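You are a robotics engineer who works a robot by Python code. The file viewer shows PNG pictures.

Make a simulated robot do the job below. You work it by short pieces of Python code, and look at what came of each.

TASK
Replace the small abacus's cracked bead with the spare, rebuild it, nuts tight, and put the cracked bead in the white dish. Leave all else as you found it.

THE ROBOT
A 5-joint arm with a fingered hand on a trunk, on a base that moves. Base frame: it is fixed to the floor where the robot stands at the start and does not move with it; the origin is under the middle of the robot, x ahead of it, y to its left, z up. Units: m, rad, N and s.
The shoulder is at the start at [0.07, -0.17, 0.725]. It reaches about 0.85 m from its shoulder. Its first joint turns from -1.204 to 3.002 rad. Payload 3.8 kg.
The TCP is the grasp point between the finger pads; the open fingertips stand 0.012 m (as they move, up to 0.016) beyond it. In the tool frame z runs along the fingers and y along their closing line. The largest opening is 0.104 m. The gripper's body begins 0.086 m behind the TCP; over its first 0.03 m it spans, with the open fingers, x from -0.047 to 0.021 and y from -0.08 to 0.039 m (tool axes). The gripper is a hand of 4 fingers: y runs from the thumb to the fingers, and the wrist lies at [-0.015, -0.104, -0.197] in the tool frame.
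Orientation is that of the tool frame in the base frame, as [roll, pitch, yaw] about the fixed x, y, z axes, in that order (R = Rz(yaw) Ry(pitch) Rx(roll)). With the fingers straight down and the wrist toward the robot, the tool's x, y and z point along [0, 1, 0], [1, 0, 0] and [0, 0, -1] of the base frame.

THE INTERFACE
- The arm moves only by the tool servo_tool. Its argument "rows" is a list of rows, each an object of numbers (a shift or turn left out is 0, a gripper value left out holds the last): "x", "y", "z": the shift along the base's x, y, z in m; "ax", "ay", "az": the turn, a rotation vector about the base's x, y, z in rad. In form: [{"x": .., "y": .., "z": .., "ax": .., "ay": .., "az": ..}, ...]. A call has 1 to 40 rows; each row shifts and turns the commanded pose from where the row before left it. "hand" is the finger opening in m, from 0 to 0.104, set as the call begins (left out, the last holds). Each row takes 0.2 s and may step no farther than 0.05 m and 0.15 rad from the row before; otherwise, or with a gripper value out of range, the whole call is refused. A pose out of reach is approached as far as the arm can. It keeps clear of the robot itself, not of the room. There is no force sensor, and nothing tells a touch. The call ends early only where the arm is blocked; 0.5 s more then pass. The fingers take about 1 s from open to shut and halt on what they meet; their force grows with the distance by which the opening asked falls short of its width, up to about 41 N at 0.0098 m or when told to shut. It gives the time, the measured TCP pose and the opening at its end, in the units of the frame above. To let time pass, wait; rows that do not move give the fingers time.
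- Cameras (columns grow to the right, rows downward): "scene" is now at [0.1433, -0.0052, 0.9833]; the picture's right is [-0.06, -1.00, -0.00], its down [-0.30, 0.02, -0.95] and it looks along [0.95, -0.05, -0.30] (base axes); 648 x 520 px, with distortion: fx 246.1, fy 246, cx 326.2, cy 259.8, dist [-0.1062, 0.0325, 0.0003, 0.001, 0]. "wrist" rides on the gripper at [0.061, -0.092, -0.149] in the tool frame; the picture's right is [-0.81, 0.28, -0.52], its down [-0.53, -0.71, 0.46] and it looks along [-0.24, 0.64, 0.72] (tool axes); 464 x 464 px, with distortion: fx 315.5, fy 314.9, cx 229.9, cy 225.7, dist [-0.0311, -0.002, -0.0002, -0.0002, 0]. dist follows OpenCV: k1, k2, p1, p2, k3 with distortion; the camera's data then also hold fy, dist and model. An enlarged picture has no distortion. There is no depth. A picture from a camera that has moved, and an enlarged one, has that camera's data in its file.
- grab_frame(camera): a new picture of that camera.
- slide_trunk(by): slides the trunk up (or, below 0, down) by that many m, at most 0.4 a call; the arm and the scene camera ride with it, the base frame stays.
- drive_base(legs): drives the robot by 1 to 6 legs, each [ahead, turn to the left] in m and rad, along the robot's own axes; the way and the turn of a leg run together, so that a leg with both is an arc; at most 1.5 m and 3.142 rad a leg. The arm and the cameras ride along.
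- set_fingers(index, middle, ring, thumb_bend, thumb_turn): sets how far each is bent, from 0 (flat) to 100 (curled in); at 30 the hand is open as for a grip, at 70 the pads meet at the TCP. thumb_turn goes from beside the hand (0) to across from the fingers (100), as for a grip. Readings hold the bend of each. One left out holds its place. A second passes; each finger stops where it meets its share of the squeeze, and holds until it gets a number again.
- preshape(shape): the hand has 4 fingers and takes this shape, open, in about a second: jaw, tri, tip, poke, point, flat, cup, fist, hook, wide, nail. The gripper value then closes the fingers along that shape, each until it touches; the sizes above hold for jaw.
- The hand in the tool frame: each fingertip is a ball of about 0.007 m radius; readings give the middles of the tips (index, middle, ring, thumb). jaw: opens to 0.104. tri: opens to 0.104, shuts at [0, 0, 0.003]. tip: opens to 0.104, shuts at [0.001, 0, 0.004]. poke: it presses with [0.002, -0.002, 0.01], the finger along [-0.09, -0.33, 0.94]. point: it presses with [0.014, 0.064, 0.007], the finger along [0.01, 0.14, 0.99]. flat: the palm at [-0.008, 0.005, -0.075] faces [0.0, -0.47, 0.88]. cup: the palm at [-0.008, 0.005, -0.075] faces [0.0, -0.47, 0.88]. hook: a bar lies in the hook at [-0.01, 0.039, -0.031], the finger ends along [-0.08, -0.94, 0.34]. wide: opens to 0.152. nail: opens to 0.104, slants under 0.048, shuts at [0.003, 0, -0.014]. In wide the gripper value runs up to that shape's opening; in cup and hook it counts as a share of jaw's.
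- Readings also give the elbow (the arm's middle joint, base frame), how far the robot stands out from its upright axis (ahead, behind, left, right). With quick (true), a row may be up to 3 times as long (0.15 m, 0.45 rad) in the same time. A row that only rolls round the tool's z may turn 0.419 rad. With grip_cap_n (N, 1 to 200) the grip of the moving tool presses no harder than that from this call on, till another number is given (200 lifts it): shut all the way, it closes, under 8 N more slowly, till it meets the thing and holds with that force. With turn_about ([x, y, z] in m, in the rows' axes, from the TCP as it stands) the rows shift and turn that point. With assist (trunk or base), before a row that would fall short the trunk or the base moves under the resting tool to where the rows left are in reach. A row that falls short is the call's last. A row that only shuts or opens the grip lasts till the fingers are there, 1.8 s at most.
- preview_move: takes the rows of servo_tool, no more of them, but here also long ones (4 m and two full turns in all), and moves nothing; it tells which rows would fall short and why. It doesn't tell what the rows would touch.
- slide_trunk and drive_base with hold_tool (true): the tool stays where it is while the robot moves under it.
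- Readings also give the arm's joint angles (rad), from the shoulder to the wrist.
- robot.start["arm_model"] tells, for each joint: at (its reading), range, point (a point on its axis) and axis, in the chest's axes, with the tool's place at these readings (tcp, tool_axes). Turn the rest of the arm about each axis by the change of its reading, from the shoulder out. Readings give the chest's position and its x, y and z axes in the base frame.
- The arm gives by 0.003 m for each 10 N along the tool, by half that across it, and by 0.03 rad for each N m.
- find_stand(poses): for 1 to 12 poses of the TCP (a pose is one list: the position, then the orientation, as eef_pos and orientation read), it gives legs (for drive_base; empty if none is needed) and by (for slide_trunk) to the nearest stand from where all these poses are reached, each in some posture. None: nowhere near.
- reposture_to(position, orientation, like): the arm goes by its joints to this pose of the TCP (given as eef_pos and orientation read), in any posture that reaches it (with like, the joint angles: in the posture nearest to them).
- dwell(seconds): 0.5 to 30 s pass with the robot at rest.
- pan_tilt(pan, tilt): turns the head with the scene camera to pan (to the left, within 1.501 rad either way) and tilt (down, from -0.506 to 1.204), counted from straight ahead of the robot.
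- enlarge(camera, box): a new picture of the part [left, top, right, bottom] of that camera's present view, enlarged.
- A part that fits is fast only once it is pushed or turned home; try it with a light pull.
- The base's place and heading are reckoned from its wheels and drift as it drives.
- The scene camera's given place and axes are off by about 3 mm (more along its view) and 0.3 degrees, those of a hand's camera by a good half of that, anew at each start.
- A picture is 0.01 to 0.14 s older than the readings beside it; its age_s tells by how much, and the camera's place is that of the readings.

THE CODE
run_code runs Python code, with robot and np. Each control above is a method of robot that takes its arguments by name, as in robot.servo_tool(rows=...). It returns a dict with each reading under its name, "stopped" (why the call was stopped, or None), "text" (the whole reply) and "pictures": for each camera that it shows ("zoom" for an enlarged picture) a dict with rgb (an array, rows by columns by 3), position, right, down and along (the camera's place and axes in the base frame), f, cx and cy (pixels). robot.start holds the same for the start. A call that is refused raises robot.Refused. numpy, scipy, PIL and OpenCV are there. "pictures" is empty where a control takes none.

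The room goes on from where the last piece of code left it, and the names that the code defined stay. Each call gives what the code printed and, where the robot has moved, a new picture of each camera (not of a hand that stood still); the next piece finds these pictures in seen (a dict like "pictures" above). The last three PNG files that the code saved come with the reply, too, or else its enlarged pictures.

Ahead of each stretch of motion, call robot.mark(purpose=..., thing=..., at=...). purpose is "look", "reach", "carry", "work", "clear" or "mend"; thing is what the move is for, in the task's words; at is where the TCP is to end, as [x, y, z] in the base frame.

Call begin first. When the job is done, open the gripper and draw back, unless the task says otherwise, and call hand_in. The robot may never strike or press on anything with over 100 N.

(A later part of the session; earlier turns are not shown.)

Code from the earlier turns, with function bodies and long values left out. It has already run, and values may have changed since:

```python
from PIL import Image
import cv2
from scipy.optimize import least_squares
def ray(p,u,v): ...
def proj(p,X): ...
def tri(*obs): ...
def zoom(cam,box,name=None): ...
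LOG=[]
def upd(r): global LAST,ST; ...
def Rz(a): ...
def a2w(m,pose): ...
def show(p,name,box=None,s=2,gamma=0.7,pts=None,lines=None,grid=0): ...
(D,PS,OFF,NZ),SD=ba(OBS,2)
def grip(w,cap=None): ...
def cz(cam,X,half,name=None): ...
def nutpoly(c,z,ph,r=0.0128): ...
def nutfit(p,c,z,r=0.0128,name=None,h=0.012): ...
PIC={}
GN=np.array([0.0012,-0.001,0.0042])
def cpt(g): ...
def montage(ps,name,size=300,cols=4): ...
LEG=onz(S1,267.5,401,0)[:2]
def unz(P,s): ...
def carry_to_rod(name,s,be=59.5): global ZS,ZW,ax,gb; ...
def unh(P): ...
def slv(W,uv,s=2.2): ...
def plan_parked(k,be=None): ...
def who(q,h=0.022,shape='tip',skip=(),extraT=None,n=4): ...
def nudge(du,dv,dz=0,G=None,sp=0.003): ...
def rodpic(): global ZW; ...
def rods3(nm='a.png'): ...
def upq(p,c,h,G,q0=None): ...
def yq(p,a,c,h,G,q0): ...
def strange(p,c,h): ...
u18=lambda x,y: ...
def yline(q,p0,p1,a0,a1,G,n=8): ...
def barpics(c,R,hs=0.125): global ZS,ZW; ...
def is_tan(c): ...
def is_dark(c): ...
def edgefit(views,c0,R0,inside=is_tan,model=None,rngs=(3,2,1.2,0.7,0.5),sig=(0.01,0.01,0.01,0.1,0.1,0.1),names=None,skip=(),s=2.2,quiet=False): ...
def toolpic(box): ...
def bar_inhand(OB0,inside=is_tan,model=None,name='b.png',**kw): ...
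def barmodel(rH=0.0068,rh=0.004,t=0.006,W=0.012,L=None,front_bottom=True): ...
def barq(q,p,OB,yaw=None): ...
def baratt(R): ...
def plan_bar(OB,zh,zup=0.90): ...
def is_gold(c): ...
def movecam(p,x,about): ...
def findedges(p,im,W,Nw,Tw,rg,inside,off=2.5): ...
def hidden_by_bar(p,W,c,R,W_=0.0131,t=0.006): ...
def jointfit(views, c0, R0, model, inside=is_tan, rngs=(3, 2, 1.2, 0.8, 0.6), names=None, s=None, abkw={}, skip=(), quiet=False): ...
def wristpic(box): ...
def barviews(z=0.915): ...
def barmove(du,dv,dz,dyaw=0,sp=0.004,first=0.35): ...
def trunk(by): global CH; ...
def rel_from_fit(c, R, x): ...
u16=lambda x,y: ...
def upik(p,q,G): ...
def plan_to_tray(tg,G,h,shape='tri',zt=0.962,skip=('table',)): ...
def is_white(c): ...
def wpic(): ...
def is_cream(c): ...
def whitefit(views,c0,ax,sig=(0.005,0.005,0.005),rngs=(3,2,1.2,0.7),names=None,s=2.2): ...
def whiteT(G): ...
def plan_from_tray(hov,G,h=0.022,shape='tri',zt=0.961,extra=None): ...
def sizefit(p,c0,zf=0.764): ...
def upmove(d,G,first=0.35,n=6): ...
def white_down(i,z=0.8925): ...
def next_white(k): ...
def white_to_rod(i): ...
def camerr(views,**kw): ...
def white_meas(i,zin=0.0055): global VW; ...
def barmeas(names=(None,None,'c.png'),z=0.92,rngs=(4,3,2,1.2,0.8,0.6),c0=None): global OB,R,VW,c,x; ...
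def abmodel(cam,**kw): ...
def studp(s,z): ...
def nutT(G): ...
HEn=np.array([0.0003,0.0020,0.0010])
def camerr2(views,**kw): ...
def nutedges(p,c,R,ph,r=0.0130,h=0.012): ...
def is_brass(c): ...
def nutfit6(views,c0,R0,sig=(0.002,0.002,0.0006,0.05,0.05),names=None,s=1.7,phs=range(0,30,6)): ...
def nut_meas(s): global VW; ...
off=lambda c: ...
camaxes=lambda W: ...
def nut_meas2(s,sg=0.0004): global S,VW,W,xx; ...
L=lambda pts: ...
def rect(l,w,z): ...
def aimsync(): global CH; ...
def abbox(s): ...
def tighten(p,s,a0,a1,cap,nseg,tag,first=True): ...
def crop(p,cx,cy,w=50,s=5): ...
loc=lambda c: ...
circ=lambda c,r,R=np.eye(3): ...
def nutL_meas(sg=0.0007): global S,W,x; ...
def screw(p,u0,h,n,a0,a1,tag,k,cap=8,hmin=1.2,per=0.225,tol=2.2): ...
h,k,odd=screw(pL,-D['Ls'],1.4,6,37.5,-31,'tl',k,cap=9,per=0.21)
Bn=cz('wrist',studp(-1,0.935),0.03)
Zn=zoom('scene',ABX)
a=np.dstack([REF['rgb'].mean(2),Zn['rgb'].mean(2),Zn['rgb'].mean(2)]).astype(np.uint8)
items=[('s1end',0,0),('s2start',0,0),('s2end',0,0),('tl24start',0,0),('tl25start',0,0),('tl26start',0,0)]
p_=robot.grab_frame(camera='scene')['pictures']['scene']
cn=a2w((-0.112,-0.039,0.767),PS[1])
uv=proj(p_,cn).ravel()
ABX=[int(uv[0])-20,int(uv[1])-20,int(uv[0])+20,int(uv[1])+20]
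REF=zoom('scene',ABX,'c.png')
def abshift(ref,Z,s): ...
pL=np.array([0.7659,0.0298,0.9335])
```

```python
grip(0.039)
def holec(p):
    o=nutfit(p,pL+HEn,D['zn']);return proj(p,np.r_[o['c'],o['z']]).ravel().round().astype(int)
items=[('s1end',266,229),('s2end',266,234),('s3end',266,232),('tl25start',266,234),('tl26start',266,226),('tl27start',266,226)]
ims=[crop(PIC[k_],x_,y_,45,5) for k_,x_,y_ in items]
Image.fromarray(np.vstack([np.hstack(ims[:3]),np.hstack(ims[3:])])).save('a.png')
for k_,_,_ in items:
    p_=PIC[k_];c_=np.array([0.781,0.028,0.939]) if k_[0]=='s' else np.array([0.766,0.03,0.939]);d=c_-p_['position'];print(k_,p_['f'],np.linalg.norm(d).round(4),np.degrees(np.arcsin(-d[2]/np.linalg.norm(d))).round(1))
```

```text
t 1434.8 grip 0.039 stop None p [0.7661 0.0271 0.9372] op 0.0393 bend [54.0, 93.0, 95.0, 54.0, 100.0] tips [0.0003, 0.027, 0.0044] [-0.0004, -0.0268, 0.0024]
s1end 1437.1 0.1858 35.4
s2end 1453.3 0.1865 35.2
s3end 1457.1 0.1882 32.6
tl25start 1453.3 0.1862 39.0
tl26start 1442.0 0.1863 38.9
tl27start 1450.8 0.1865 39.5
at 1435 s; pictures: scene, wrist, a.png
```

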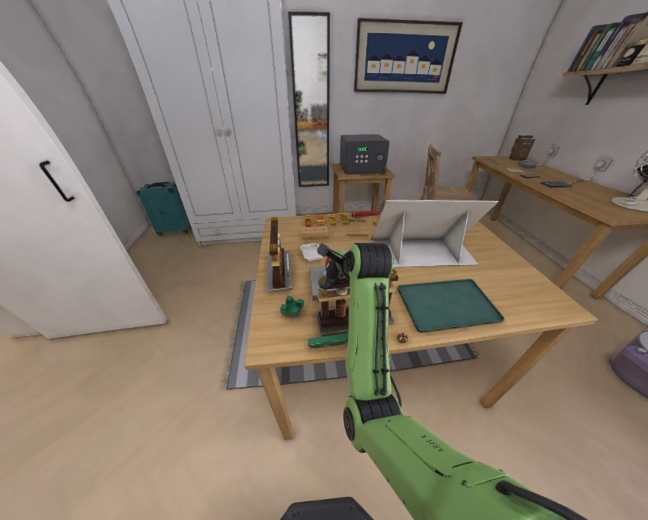

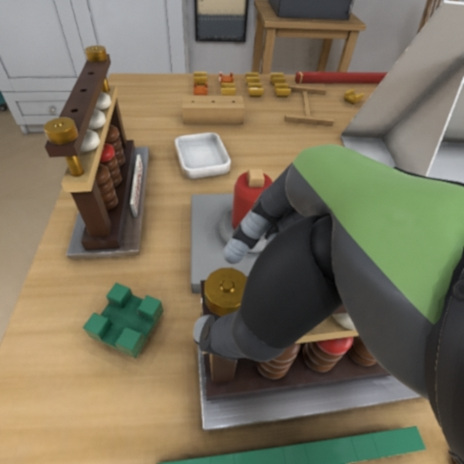

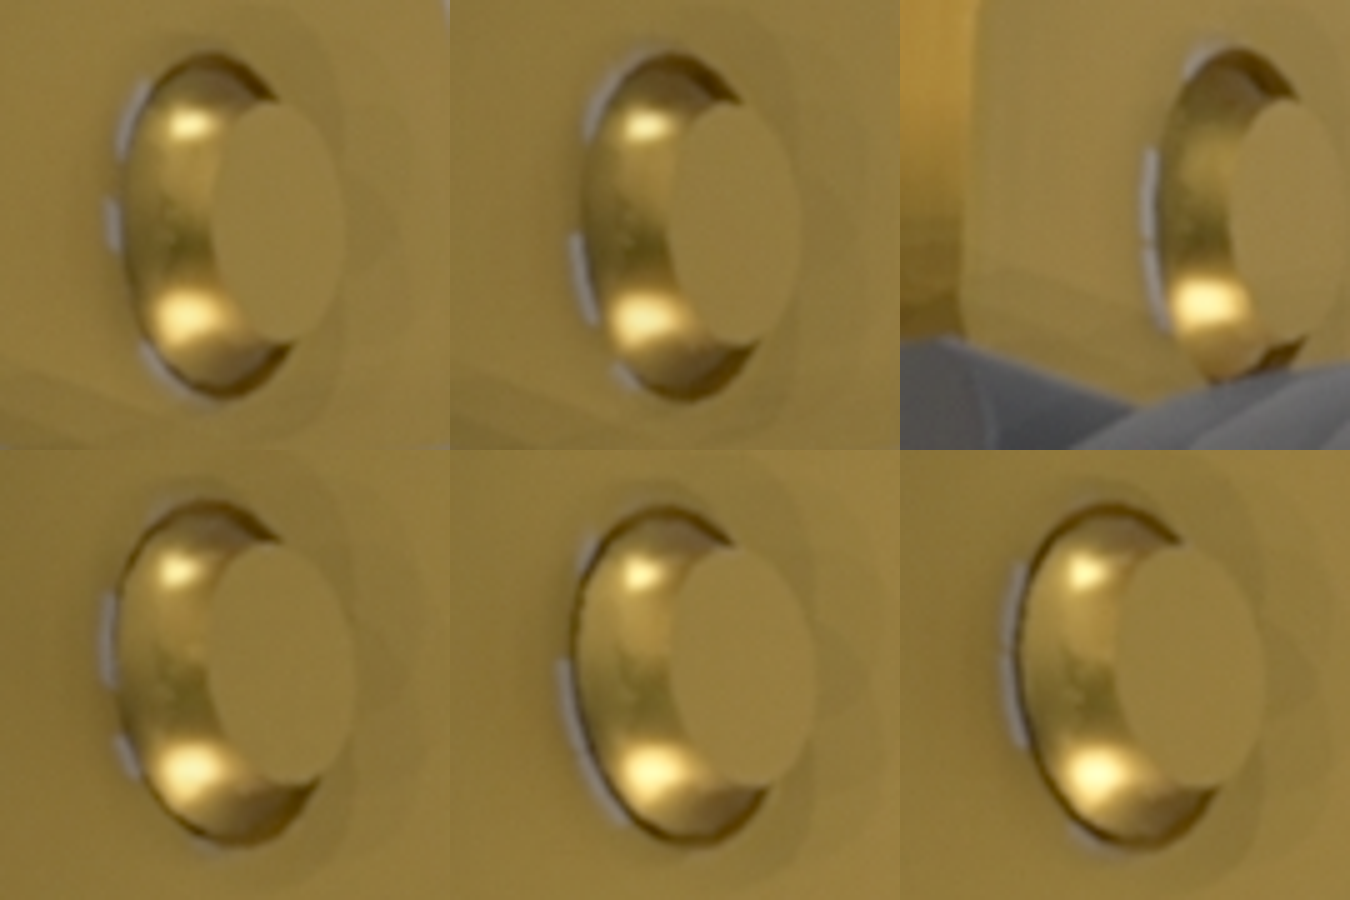

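```python
Bn=cz('wrist',studp(-1,0.935),0.03);o=nutfit(Bn,pL,0.9385,name='b.png');print(o)
Sn=cz('scene',studp(-1,0.935),0.03);show(Sn,'c.png',None,1.4)
d_=(np.r_[o['c'],o['z']]-Bn['position']);print('at z .9382',Bn['position']+d_*(0.9382-Bn['position'][2])/d_[2])
o2=nutfit(PIC['tl27start'],pL,0.9385);d_=(np.r_[o2['c'],o2['z']]-PIC['tl27start']['position']);print('before',PIC['tl27start']['position']+d_*(0.9382-PIC['tl27start']['position'][2])/d_[2],o2)
aimsync();print(cpt(GN),ST['p']+ST['R']@GN,abshift(REF,zoom('scene',ABX),-1))
```

```text
{'c': array([0.7663, 0.0279]), 'z': 0.9372, 'ph': 3.3, 'r': 0.0136, 'top': [(444, 3), (440, 5), (439, 5), (438, 5), (316, 6)]}
at z .9382 [0.7657 0.028  0.9382]
before [0.7661 0.0295 0.9382] {'c': array([0.7644, 0.03  ]), 'z': 0.9396, 'ph': 3.8, 'r': 0.01318, 'top': [(495, 4), (494, 5), (494, 4), (494, 4), (493, 4)]}
aim drift [-0.03 -0.3   0.  ] reading - aim [ 0.91  0.79 -0.58]
[0.7659 0.0295 0.9347] [0.7669 0.0303 0.9342] [1.4 1.4]
at 1435 s; pictures: scene, wrist, b.png, c.png
```

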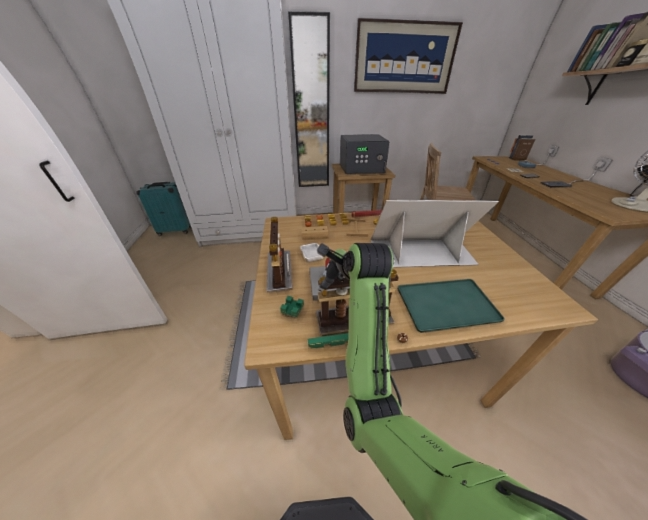

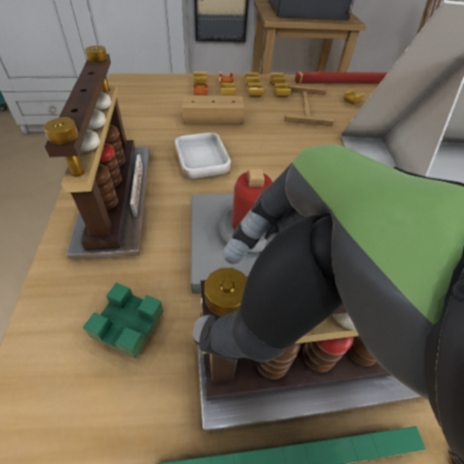

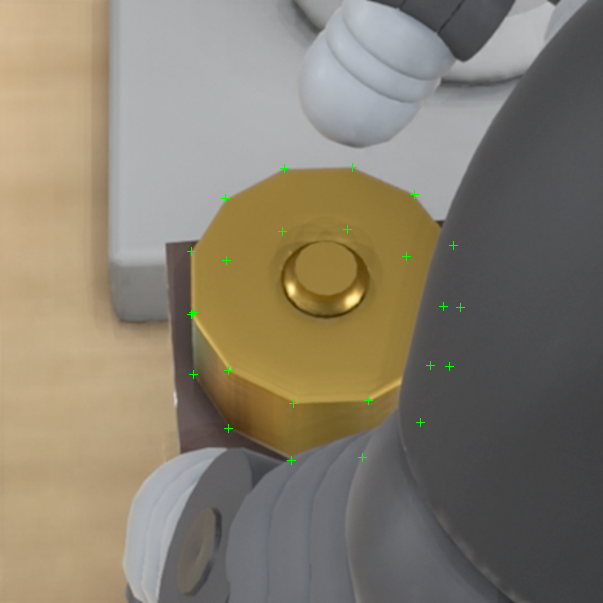

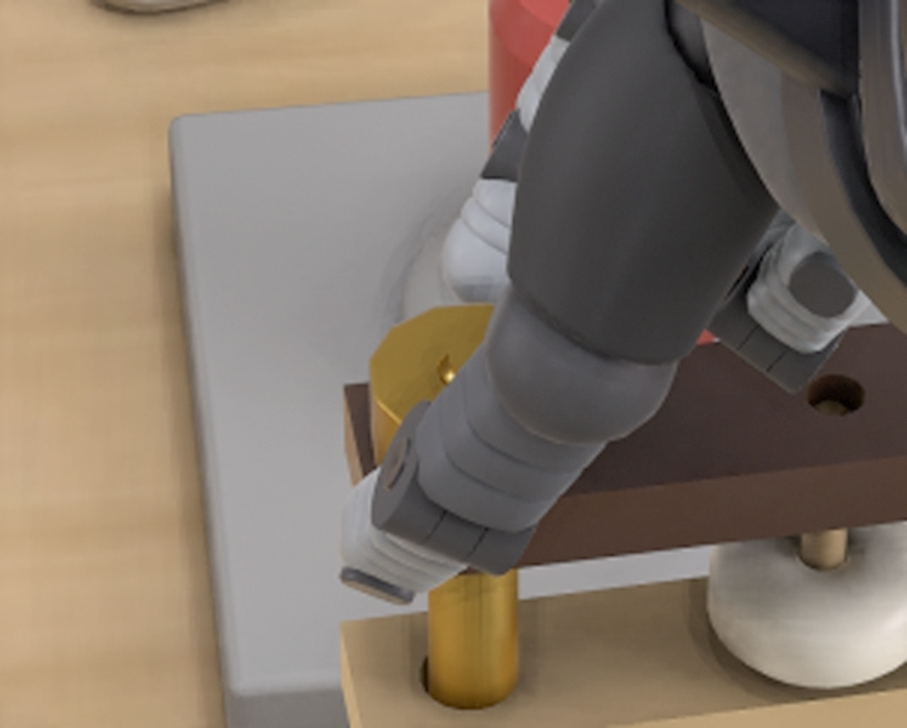

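```python
pL=np.array([0.7657,0.0276,0.9333]);REF=zoom('scene',ABX)
robot.mark(purpose='work',thing='left nut',at=[float(a) for a in pL+[0,0,0.005]])
tighten(pL,-1,24,-2,13,1,'tl28')
```

```text
yaw 24 phase 3.5 abacus 0 None
yaw -2 phase 18.1 abacus [0.7 0. ] (0.0207, 65.0, 58.0, 0.0005, -0.0018, array([ 1.3,  1.4, -0.6]))
gap at start 0.31
at 1441 s; pictures: scene, wrist, a.png
```

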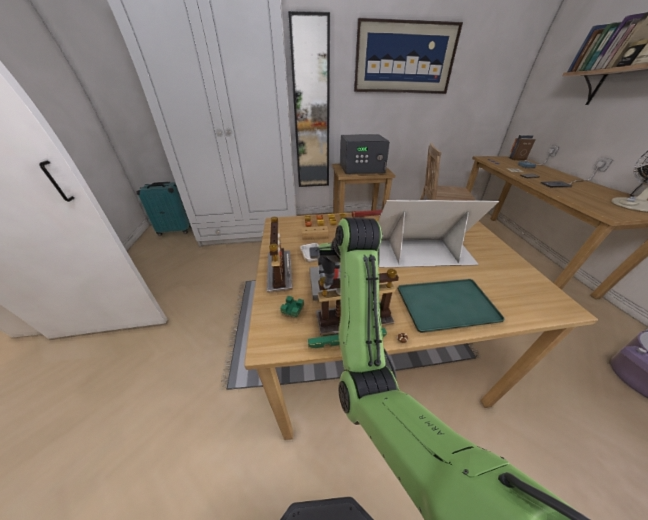

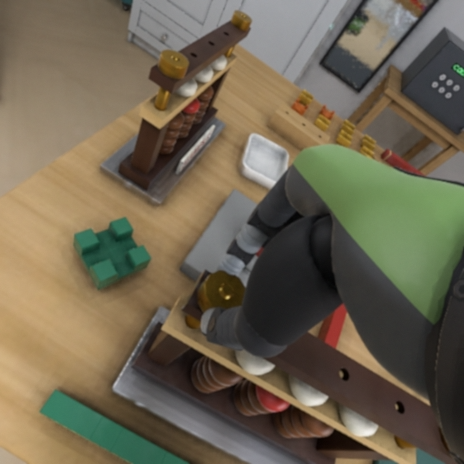

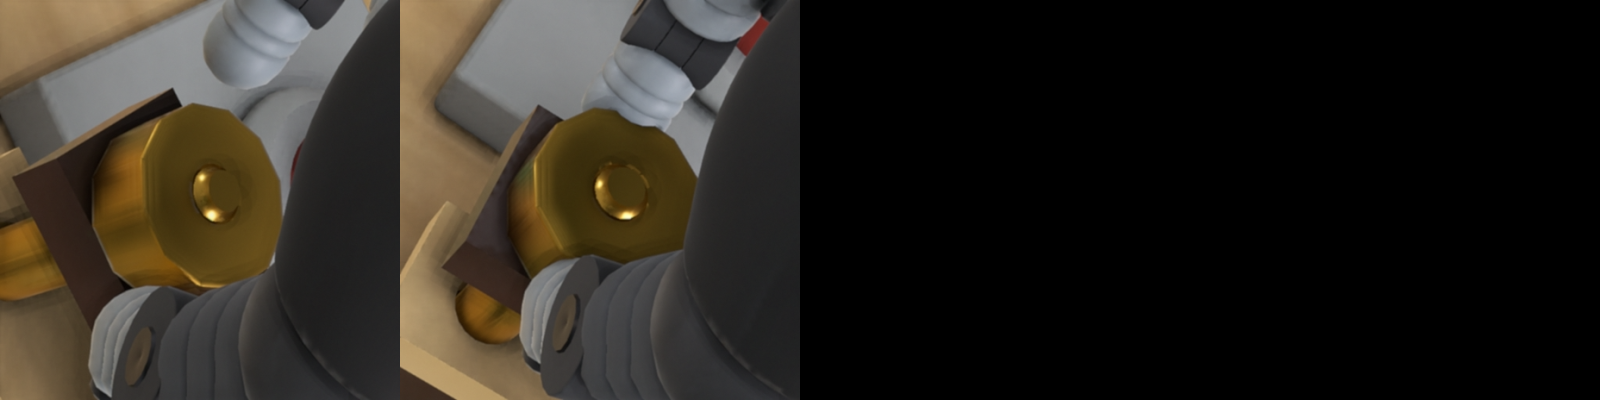

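```python
B=PIC['tl28end'];o=nutfit(B,pL,0.9385,name='a.png');print(o)
V=np.array(nutpoly(o['c'],o['z'],3.5,o['r']));show(B,'b.png',None,2,lines=[proj(B,np.array(nutpoly(o['c'],o['z'],o['ph'],o['r'])))],pts=list(proj(B,V)))
print(LAST['fingertips'],LAST['bend'])
```

```text
{'c': array([0.7663, 0.0274]), 'z': 0.9381, 'ph': 21.9, 'r': 0.01249, 'top': [(283, 22), (281, 22), (280, 20), (280, 21), (276, 19)]}
[[0.0005, 0.0128, 0.0038], [-0.0081, -0.0024, -0.0576], [-0.026, -0.0046, -0.0666], [-0.0018, -0.0214, 0.002]] [65.0, 100.0, 100.0, 58.0, 100.0]
at 1441 s; pictures: a.png, b.png
```

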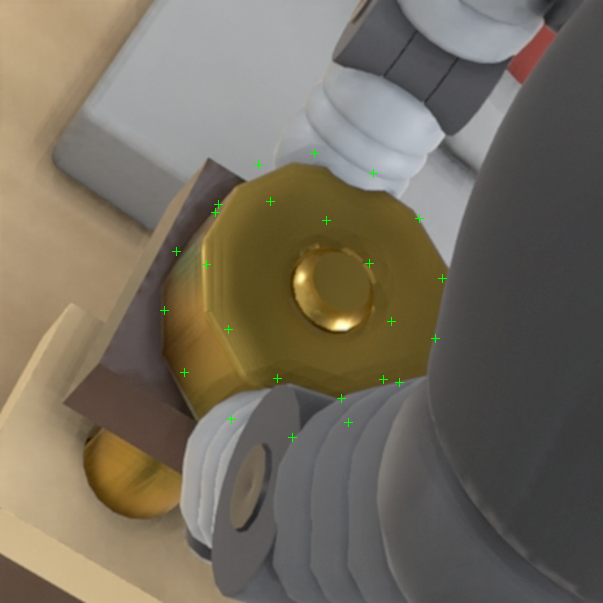

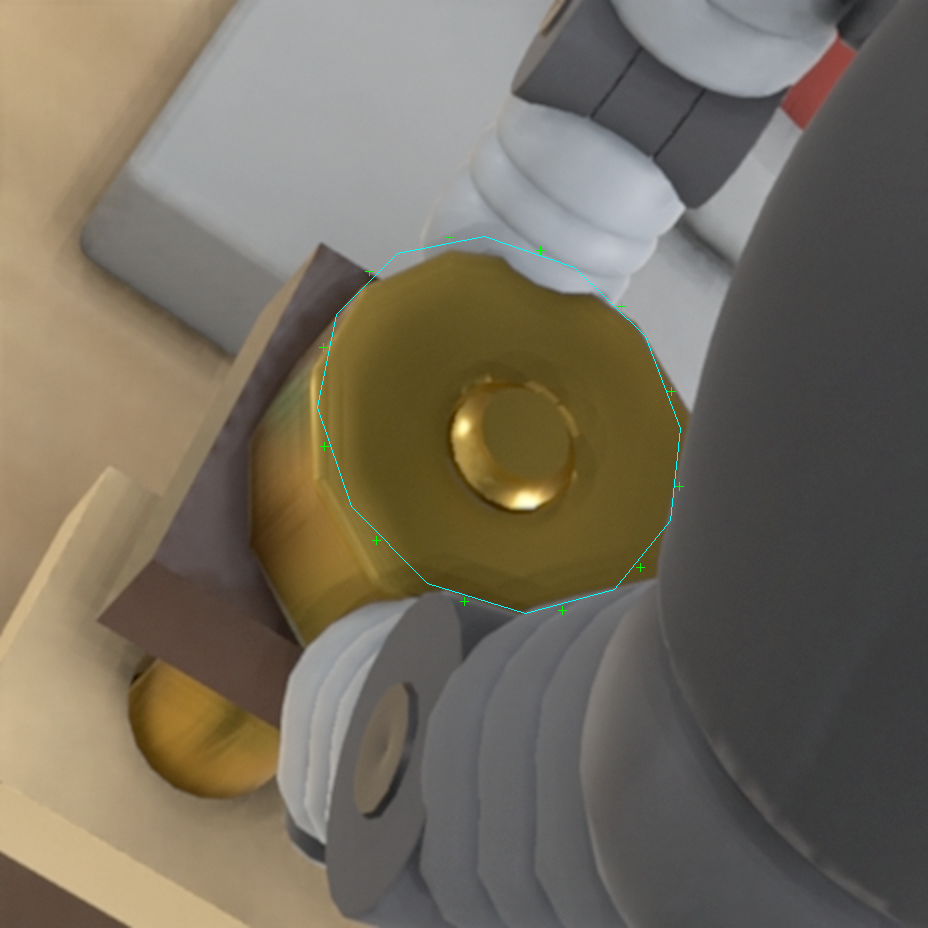

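```python
def bp(p,uv,z=0.9385): o,d=ray(p,*uv);return o+d*(z-o[2])/d[2]
c_=bp(B,(514/2,445/2))
for uv in [(452,250),(315,368),(319,480),(377,582)]:
    d=bp(B,(uv[0]/2,uv[1]/2))-c_;print(np.degrees(np.arctan2(d[1],d[0]))%30,np.linalg.norm(d))
c6,R6,ph6,sc6,n6=nutfit6([B],c_-[0,0,0.006],np.eye(3),sig=(0.001,0.001,0.0003,0.01,0.01),names=['a.png'],phs=range(0,30,5));print(ph6,sc6,n6)
Bs=PIC['tl28start'];o=nutfit(Bs,pL,0.9385);c6,R6,ph6,sc6,n6=nutfit6([Bs],np.r_[o['c'],o['z']-0.006],np.eye(3),sig=(0.001,0.001,0.0003,0.01,0.01),names=['b.png'],phs=range(0,30,5));print(ph6,sc6,n6)
```

```text
4.403442409561869 0.013368357013896402
3.506243657005129 0.013636742569331851
4.256399685719799 0.013518717854808683
4.163527862970454 0.013487111927406523
3.8803636421384624 10.8 20
3.2140202812083274 18.4 21
at 1441 s; pictures: a.png, b.png
```

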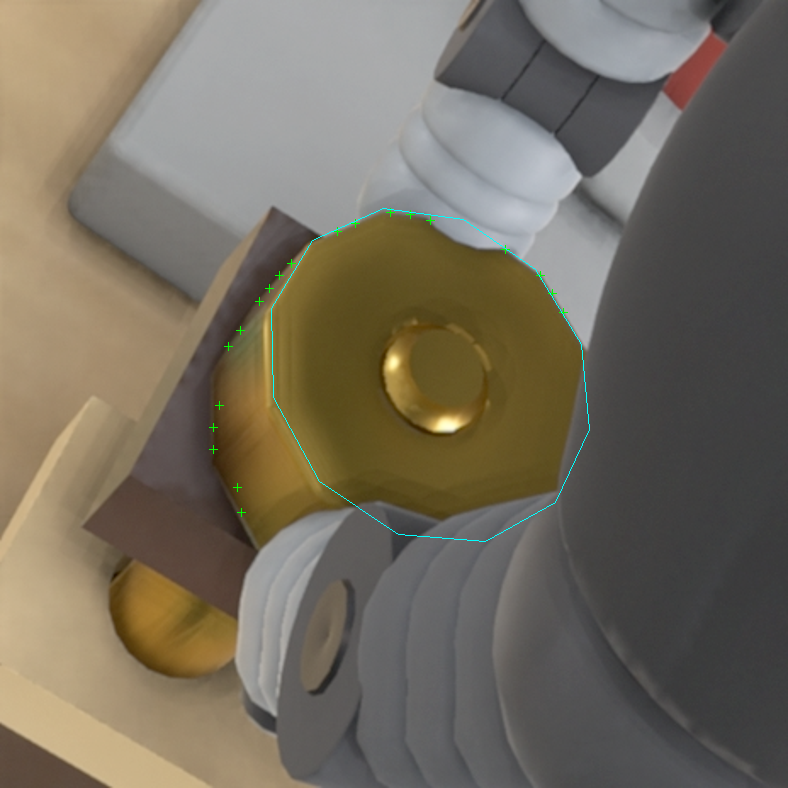

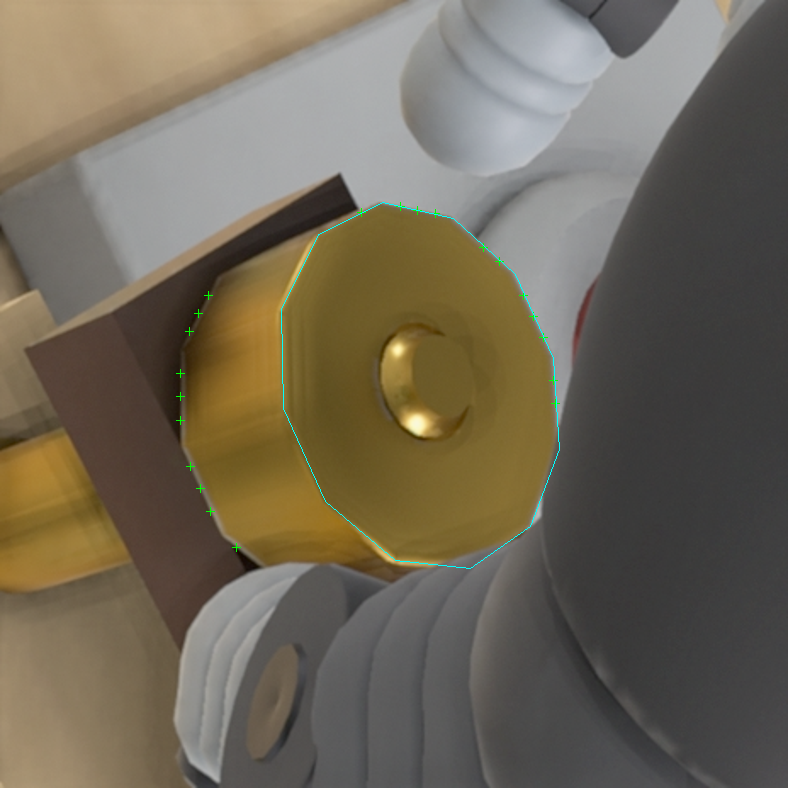

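```python
Zc=cz('scene',np.array([0.638,-0.168,0.768]),0.04);show(Zc,'a.png',None,1.6,grid=50)
Zd=cz('wrist',np.array([1.13,-0.03,0.775]),0.09);show(Zd,'b.png',None,2,grid=50)
P_=robot.grab_frame(camera='scene')['pictures']['scene'];show(P_,'c.png',None,1.8,grid=50)
```

```text
at 1441 s; pictures: a.png, b.png, c.png
```

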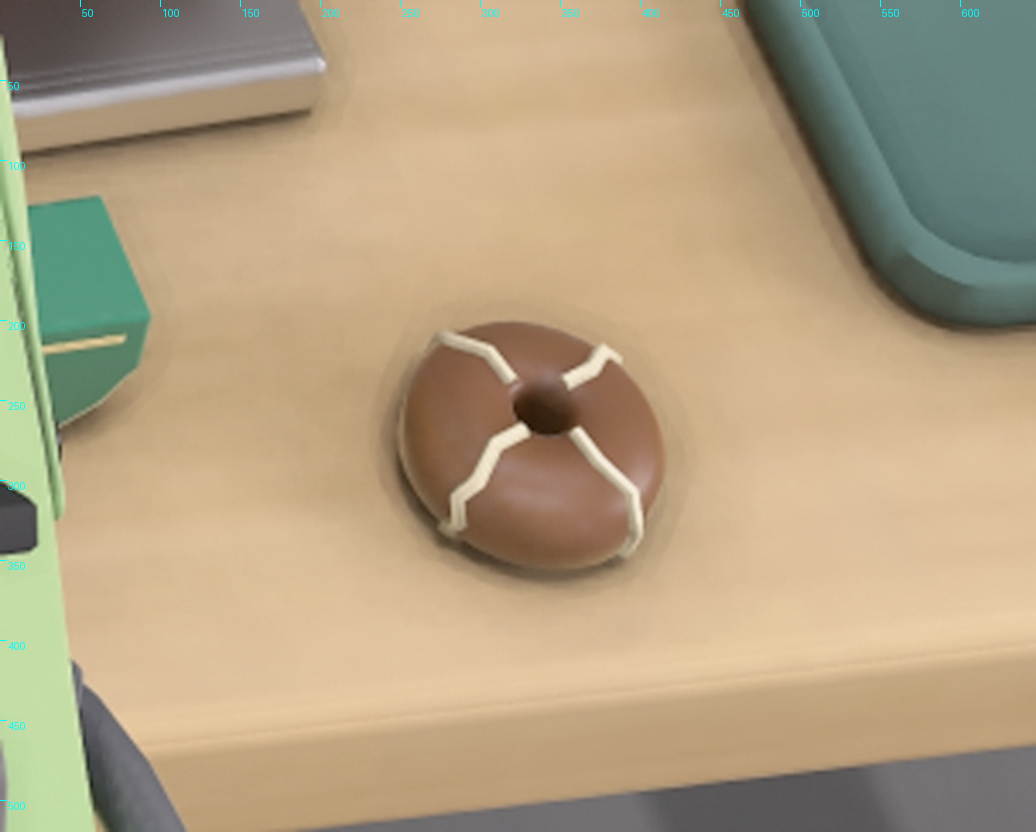

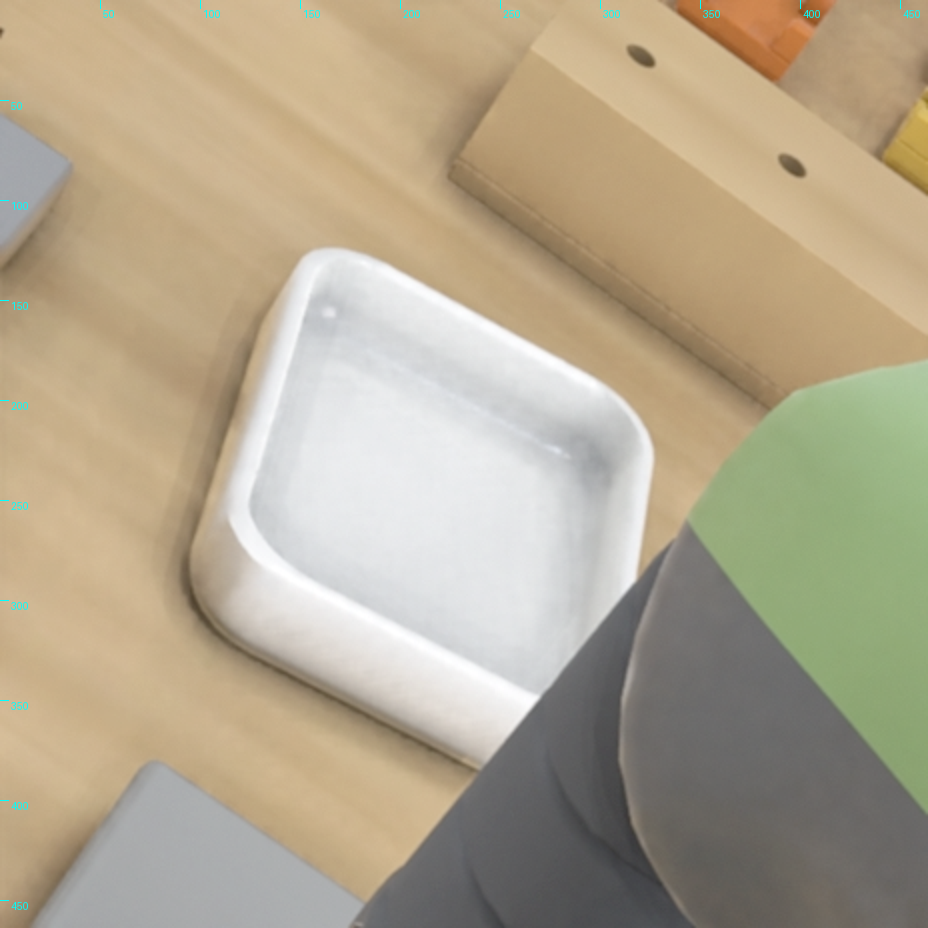

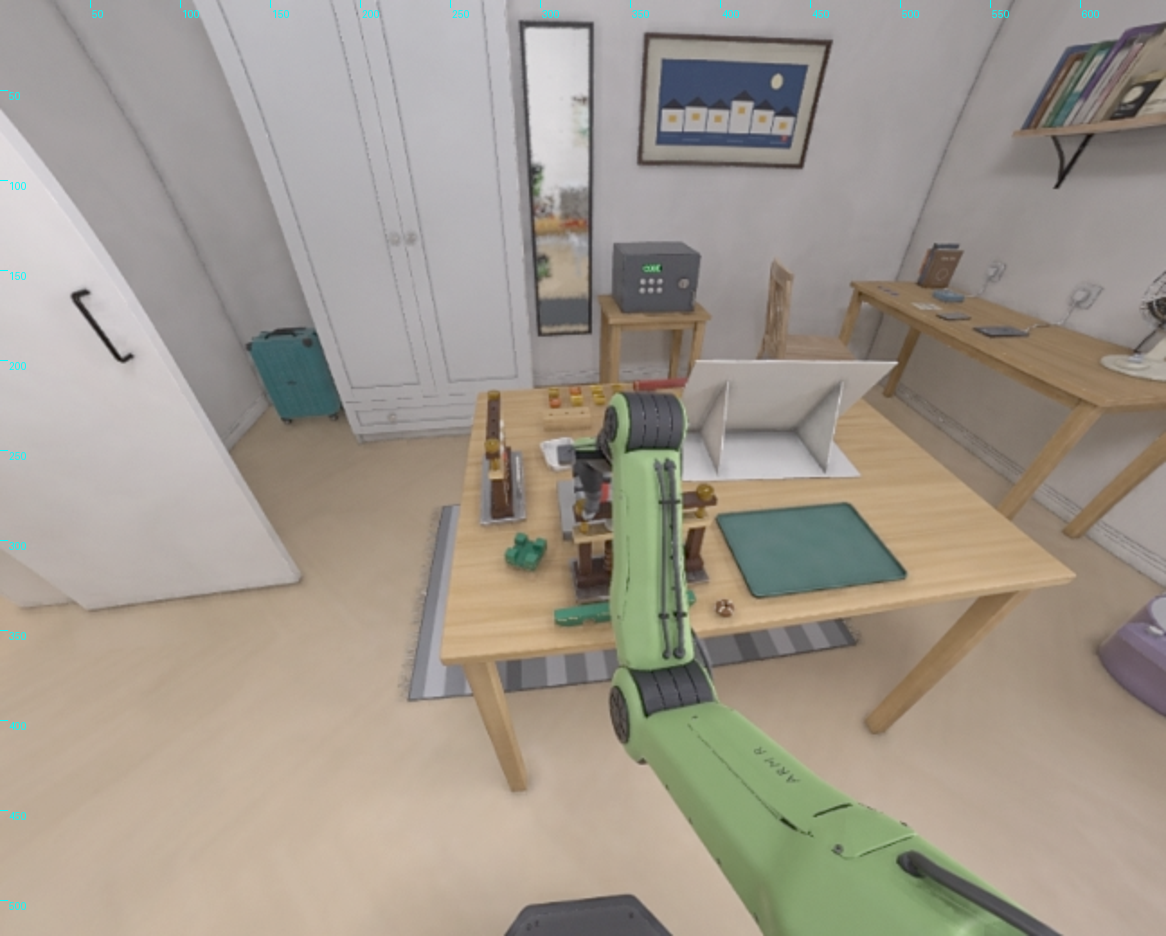

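```python
PIC['dish_w3']=Zd
show(PIC['dish_s3'],'a.png',None,1.8,grid=50)
print(bp(Zc,(546/1.6,406/1.6),0.7753),bp(Zc,(532/1.6,445/1.6),0.7678),LEG)
Zl=zoom('scene',(225,345,345,455));show(Zl,'b.png',None,1.6,grid=50)
```

```text
[ 0.6378 -0.1685  0.7753] [ 0.6376 -0.168   0.7678] [0.7132 0.2268]
at 1441 s; pictures: a.png, b.png
```

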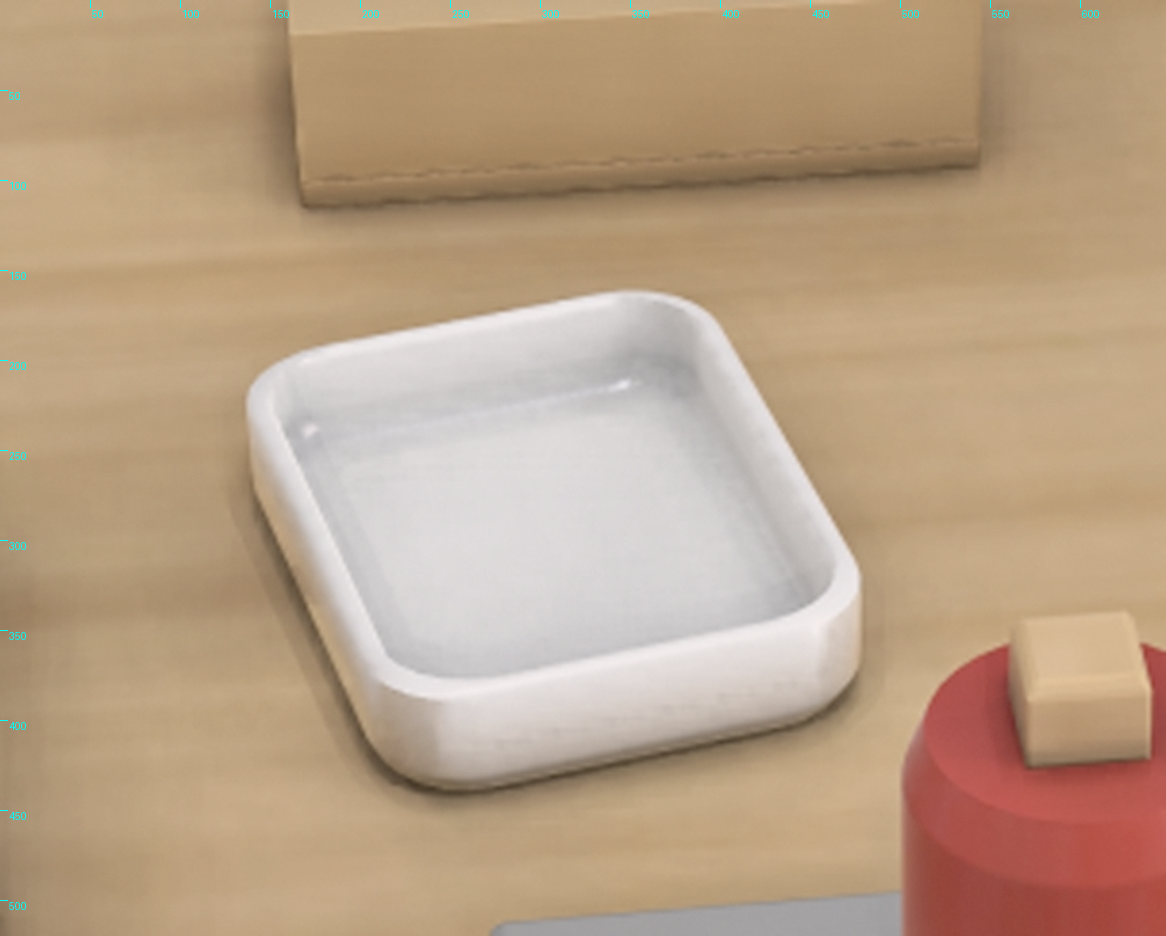

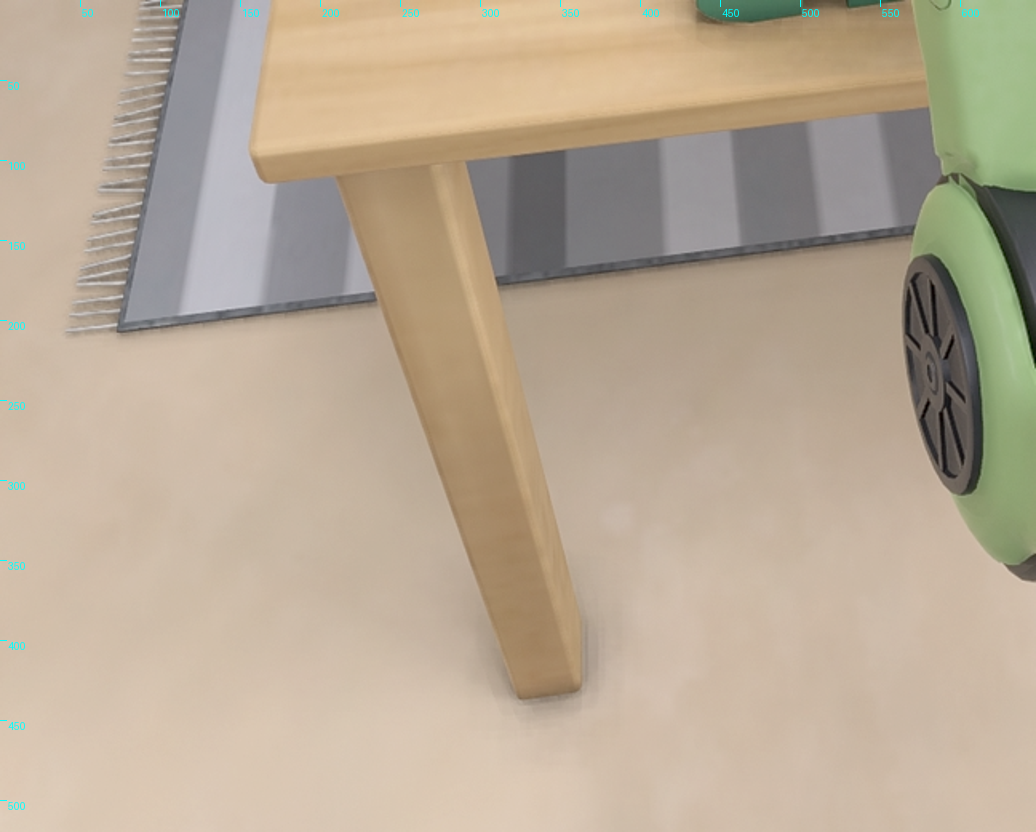

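```python
def rsq(x,z,ins=0,n=10):
    cx,cy,a,L,Wd,rc=x[:6];P=[]
    for k_,(sx,sy) in enumerate([(1,1),(-1,1),(-1,-1),(1,-1)]):
        for t in np.radians(90*k_+np.linspace(0,90,n)): P.append([sx*(L-rc)+(rc-ins)*np.cos(t),sy*(Wd-rc)+(rc-ins)*np.sin(t),0])
    P=np.array(P+P[:1]);return P@Rz(a).T+[cx,cy,z]
def dpoly(U,pt):
    a,b=U[:-1],U[1:];t=np.clip(((pt-a)*(b-a)).sum(1)/(((b-a)**2).sum(1)+1e-9),0,1);return np.linalg.norm(a+(b-a)*t[:,None]-pt,axis=1).min()
S3=PIC['dish_s3']
obs=[(S3,1.8,'top',[(248,400),(300,352),(460,319),(630,291),(700,307),(790,450),(859,575)]),(S3,1.8,'bot',[(380,755),(450,790),(630,755),(810,718),(855,675)]),
     (S3,1.8,'in',[(470,677),(620,648),(780,617),(390,660)]),
     (Zd,2,'top',[(300,262),(335,248),(470,308),(600,378),(650,440),(645,520)]),(Zd,2,'bot',[(195,590),(240,650),(350,708),(470,765)]),(Zd,2,'in',[(250,500),(290,562),(400,622),(530,690)])]
def f(x):
    r=[]
    for p_,s_,kind,pts in obs:
        U=proj(p_,rsq(x,x[6] if kind!='bot' else 0.7605,x[7] if kind=='in' else 0))
        r+=[dpoly(U,np.array(pt)/s_) for pt in pts]
    return r
xs=least_squares(f,[1.13,-0.03,0.05,0.045,0.045,0.012,0.778,0.004],x_scale=[.001,.001,.02,.001,.001,.001,.001,.001]);DISH=xs.x;print(DISH.round(4),np.round(xs.fun,1))
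for p_,nm,s_ in ((S3,'a.png',1.6),(Zd,'b.png',2)): show(p_,nm,None,s_,lines=[proj(p_,rsq(DISH,DISH[6])),proj(p_,rsq(DISH,0.7605))])
print('leg',bp(Zl,(520/1.6,699/1.6),0),bp(Zl,(580/1.6,691/1.6),0),'table corner',bp(Zl,(252/1.6,152/1.6),0.76),bp(Zl,(900/1.6,80/1.6),0.76))
print('block',bp(S3,(303/1.8,208/1.8),0.76),bp(S3,(978/1.8,165/1.8),0.76))
print(LAST['text'][-420:])
for d_ in (0,-0.02): print(robot.find_stand(poses=[[float(DISH[0]+d_),float(DISH[1]),0.774,np.pi,0,np.pi/2+a_]for a_ in (0,)])['text'])
```

```text
[ 1.1221 -0.0258  0.0353  0.0498  0.0395  0.0171  0.7799  0.0026] [3.7 2.2 1.6 1.2 1.6 1.6 1.3 1.7 1.2 4.9 2.6 1.4 3.  3.4 2.1 1.6 1.1 3.9 4.  3.1 0.5 1.6 0.1 4.1 4.9 3.4 0.6 1.9 2.8 3.7]
leg [0.7057 0.253  0.    ] [0.698  0.2133 0.    ] table corner [0.6863 0.2753 0.76  ] [0.6402 0.0278 0.76  ]
block [ 1.2446 -0.0126  0.76  ] [ 1.2225 -0.1296  0.76  ]
.213, 0.0, 1.71, 0.0, -1.841, -0.035]
elbow: [0.4669, 0.0362, 0.9283]
joints allow a turn about the tool's z of: [0.0, 0.0]
trunk travel left (down, up): [-0.598, 0.342]
robot x, y, heading: [0.1662, 0.2047, -0.222]
stands out: [0.664, 0.272, 0.309, 0.309]
chest position: [0.1746, 0.2025, 1.1459]
chest axes: [[0.9757, -0.2192, -0.0004], [0.2192, 0.9757, -0.0002], [0.0004, 0.0001, 1.0]]
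head pan, tilt: [-0.082, 0.658]
legs: [[0.0, -0.675], [0.4802, 0.0], [0.0, 1.723]]
by: 0.0
legs: [[0.0, -0.38], [0.4039, 0.0], [0.0, 1.428]]
by: 0.2
at 1441 s; pictures: scene, wrist, a.png, b.png
```

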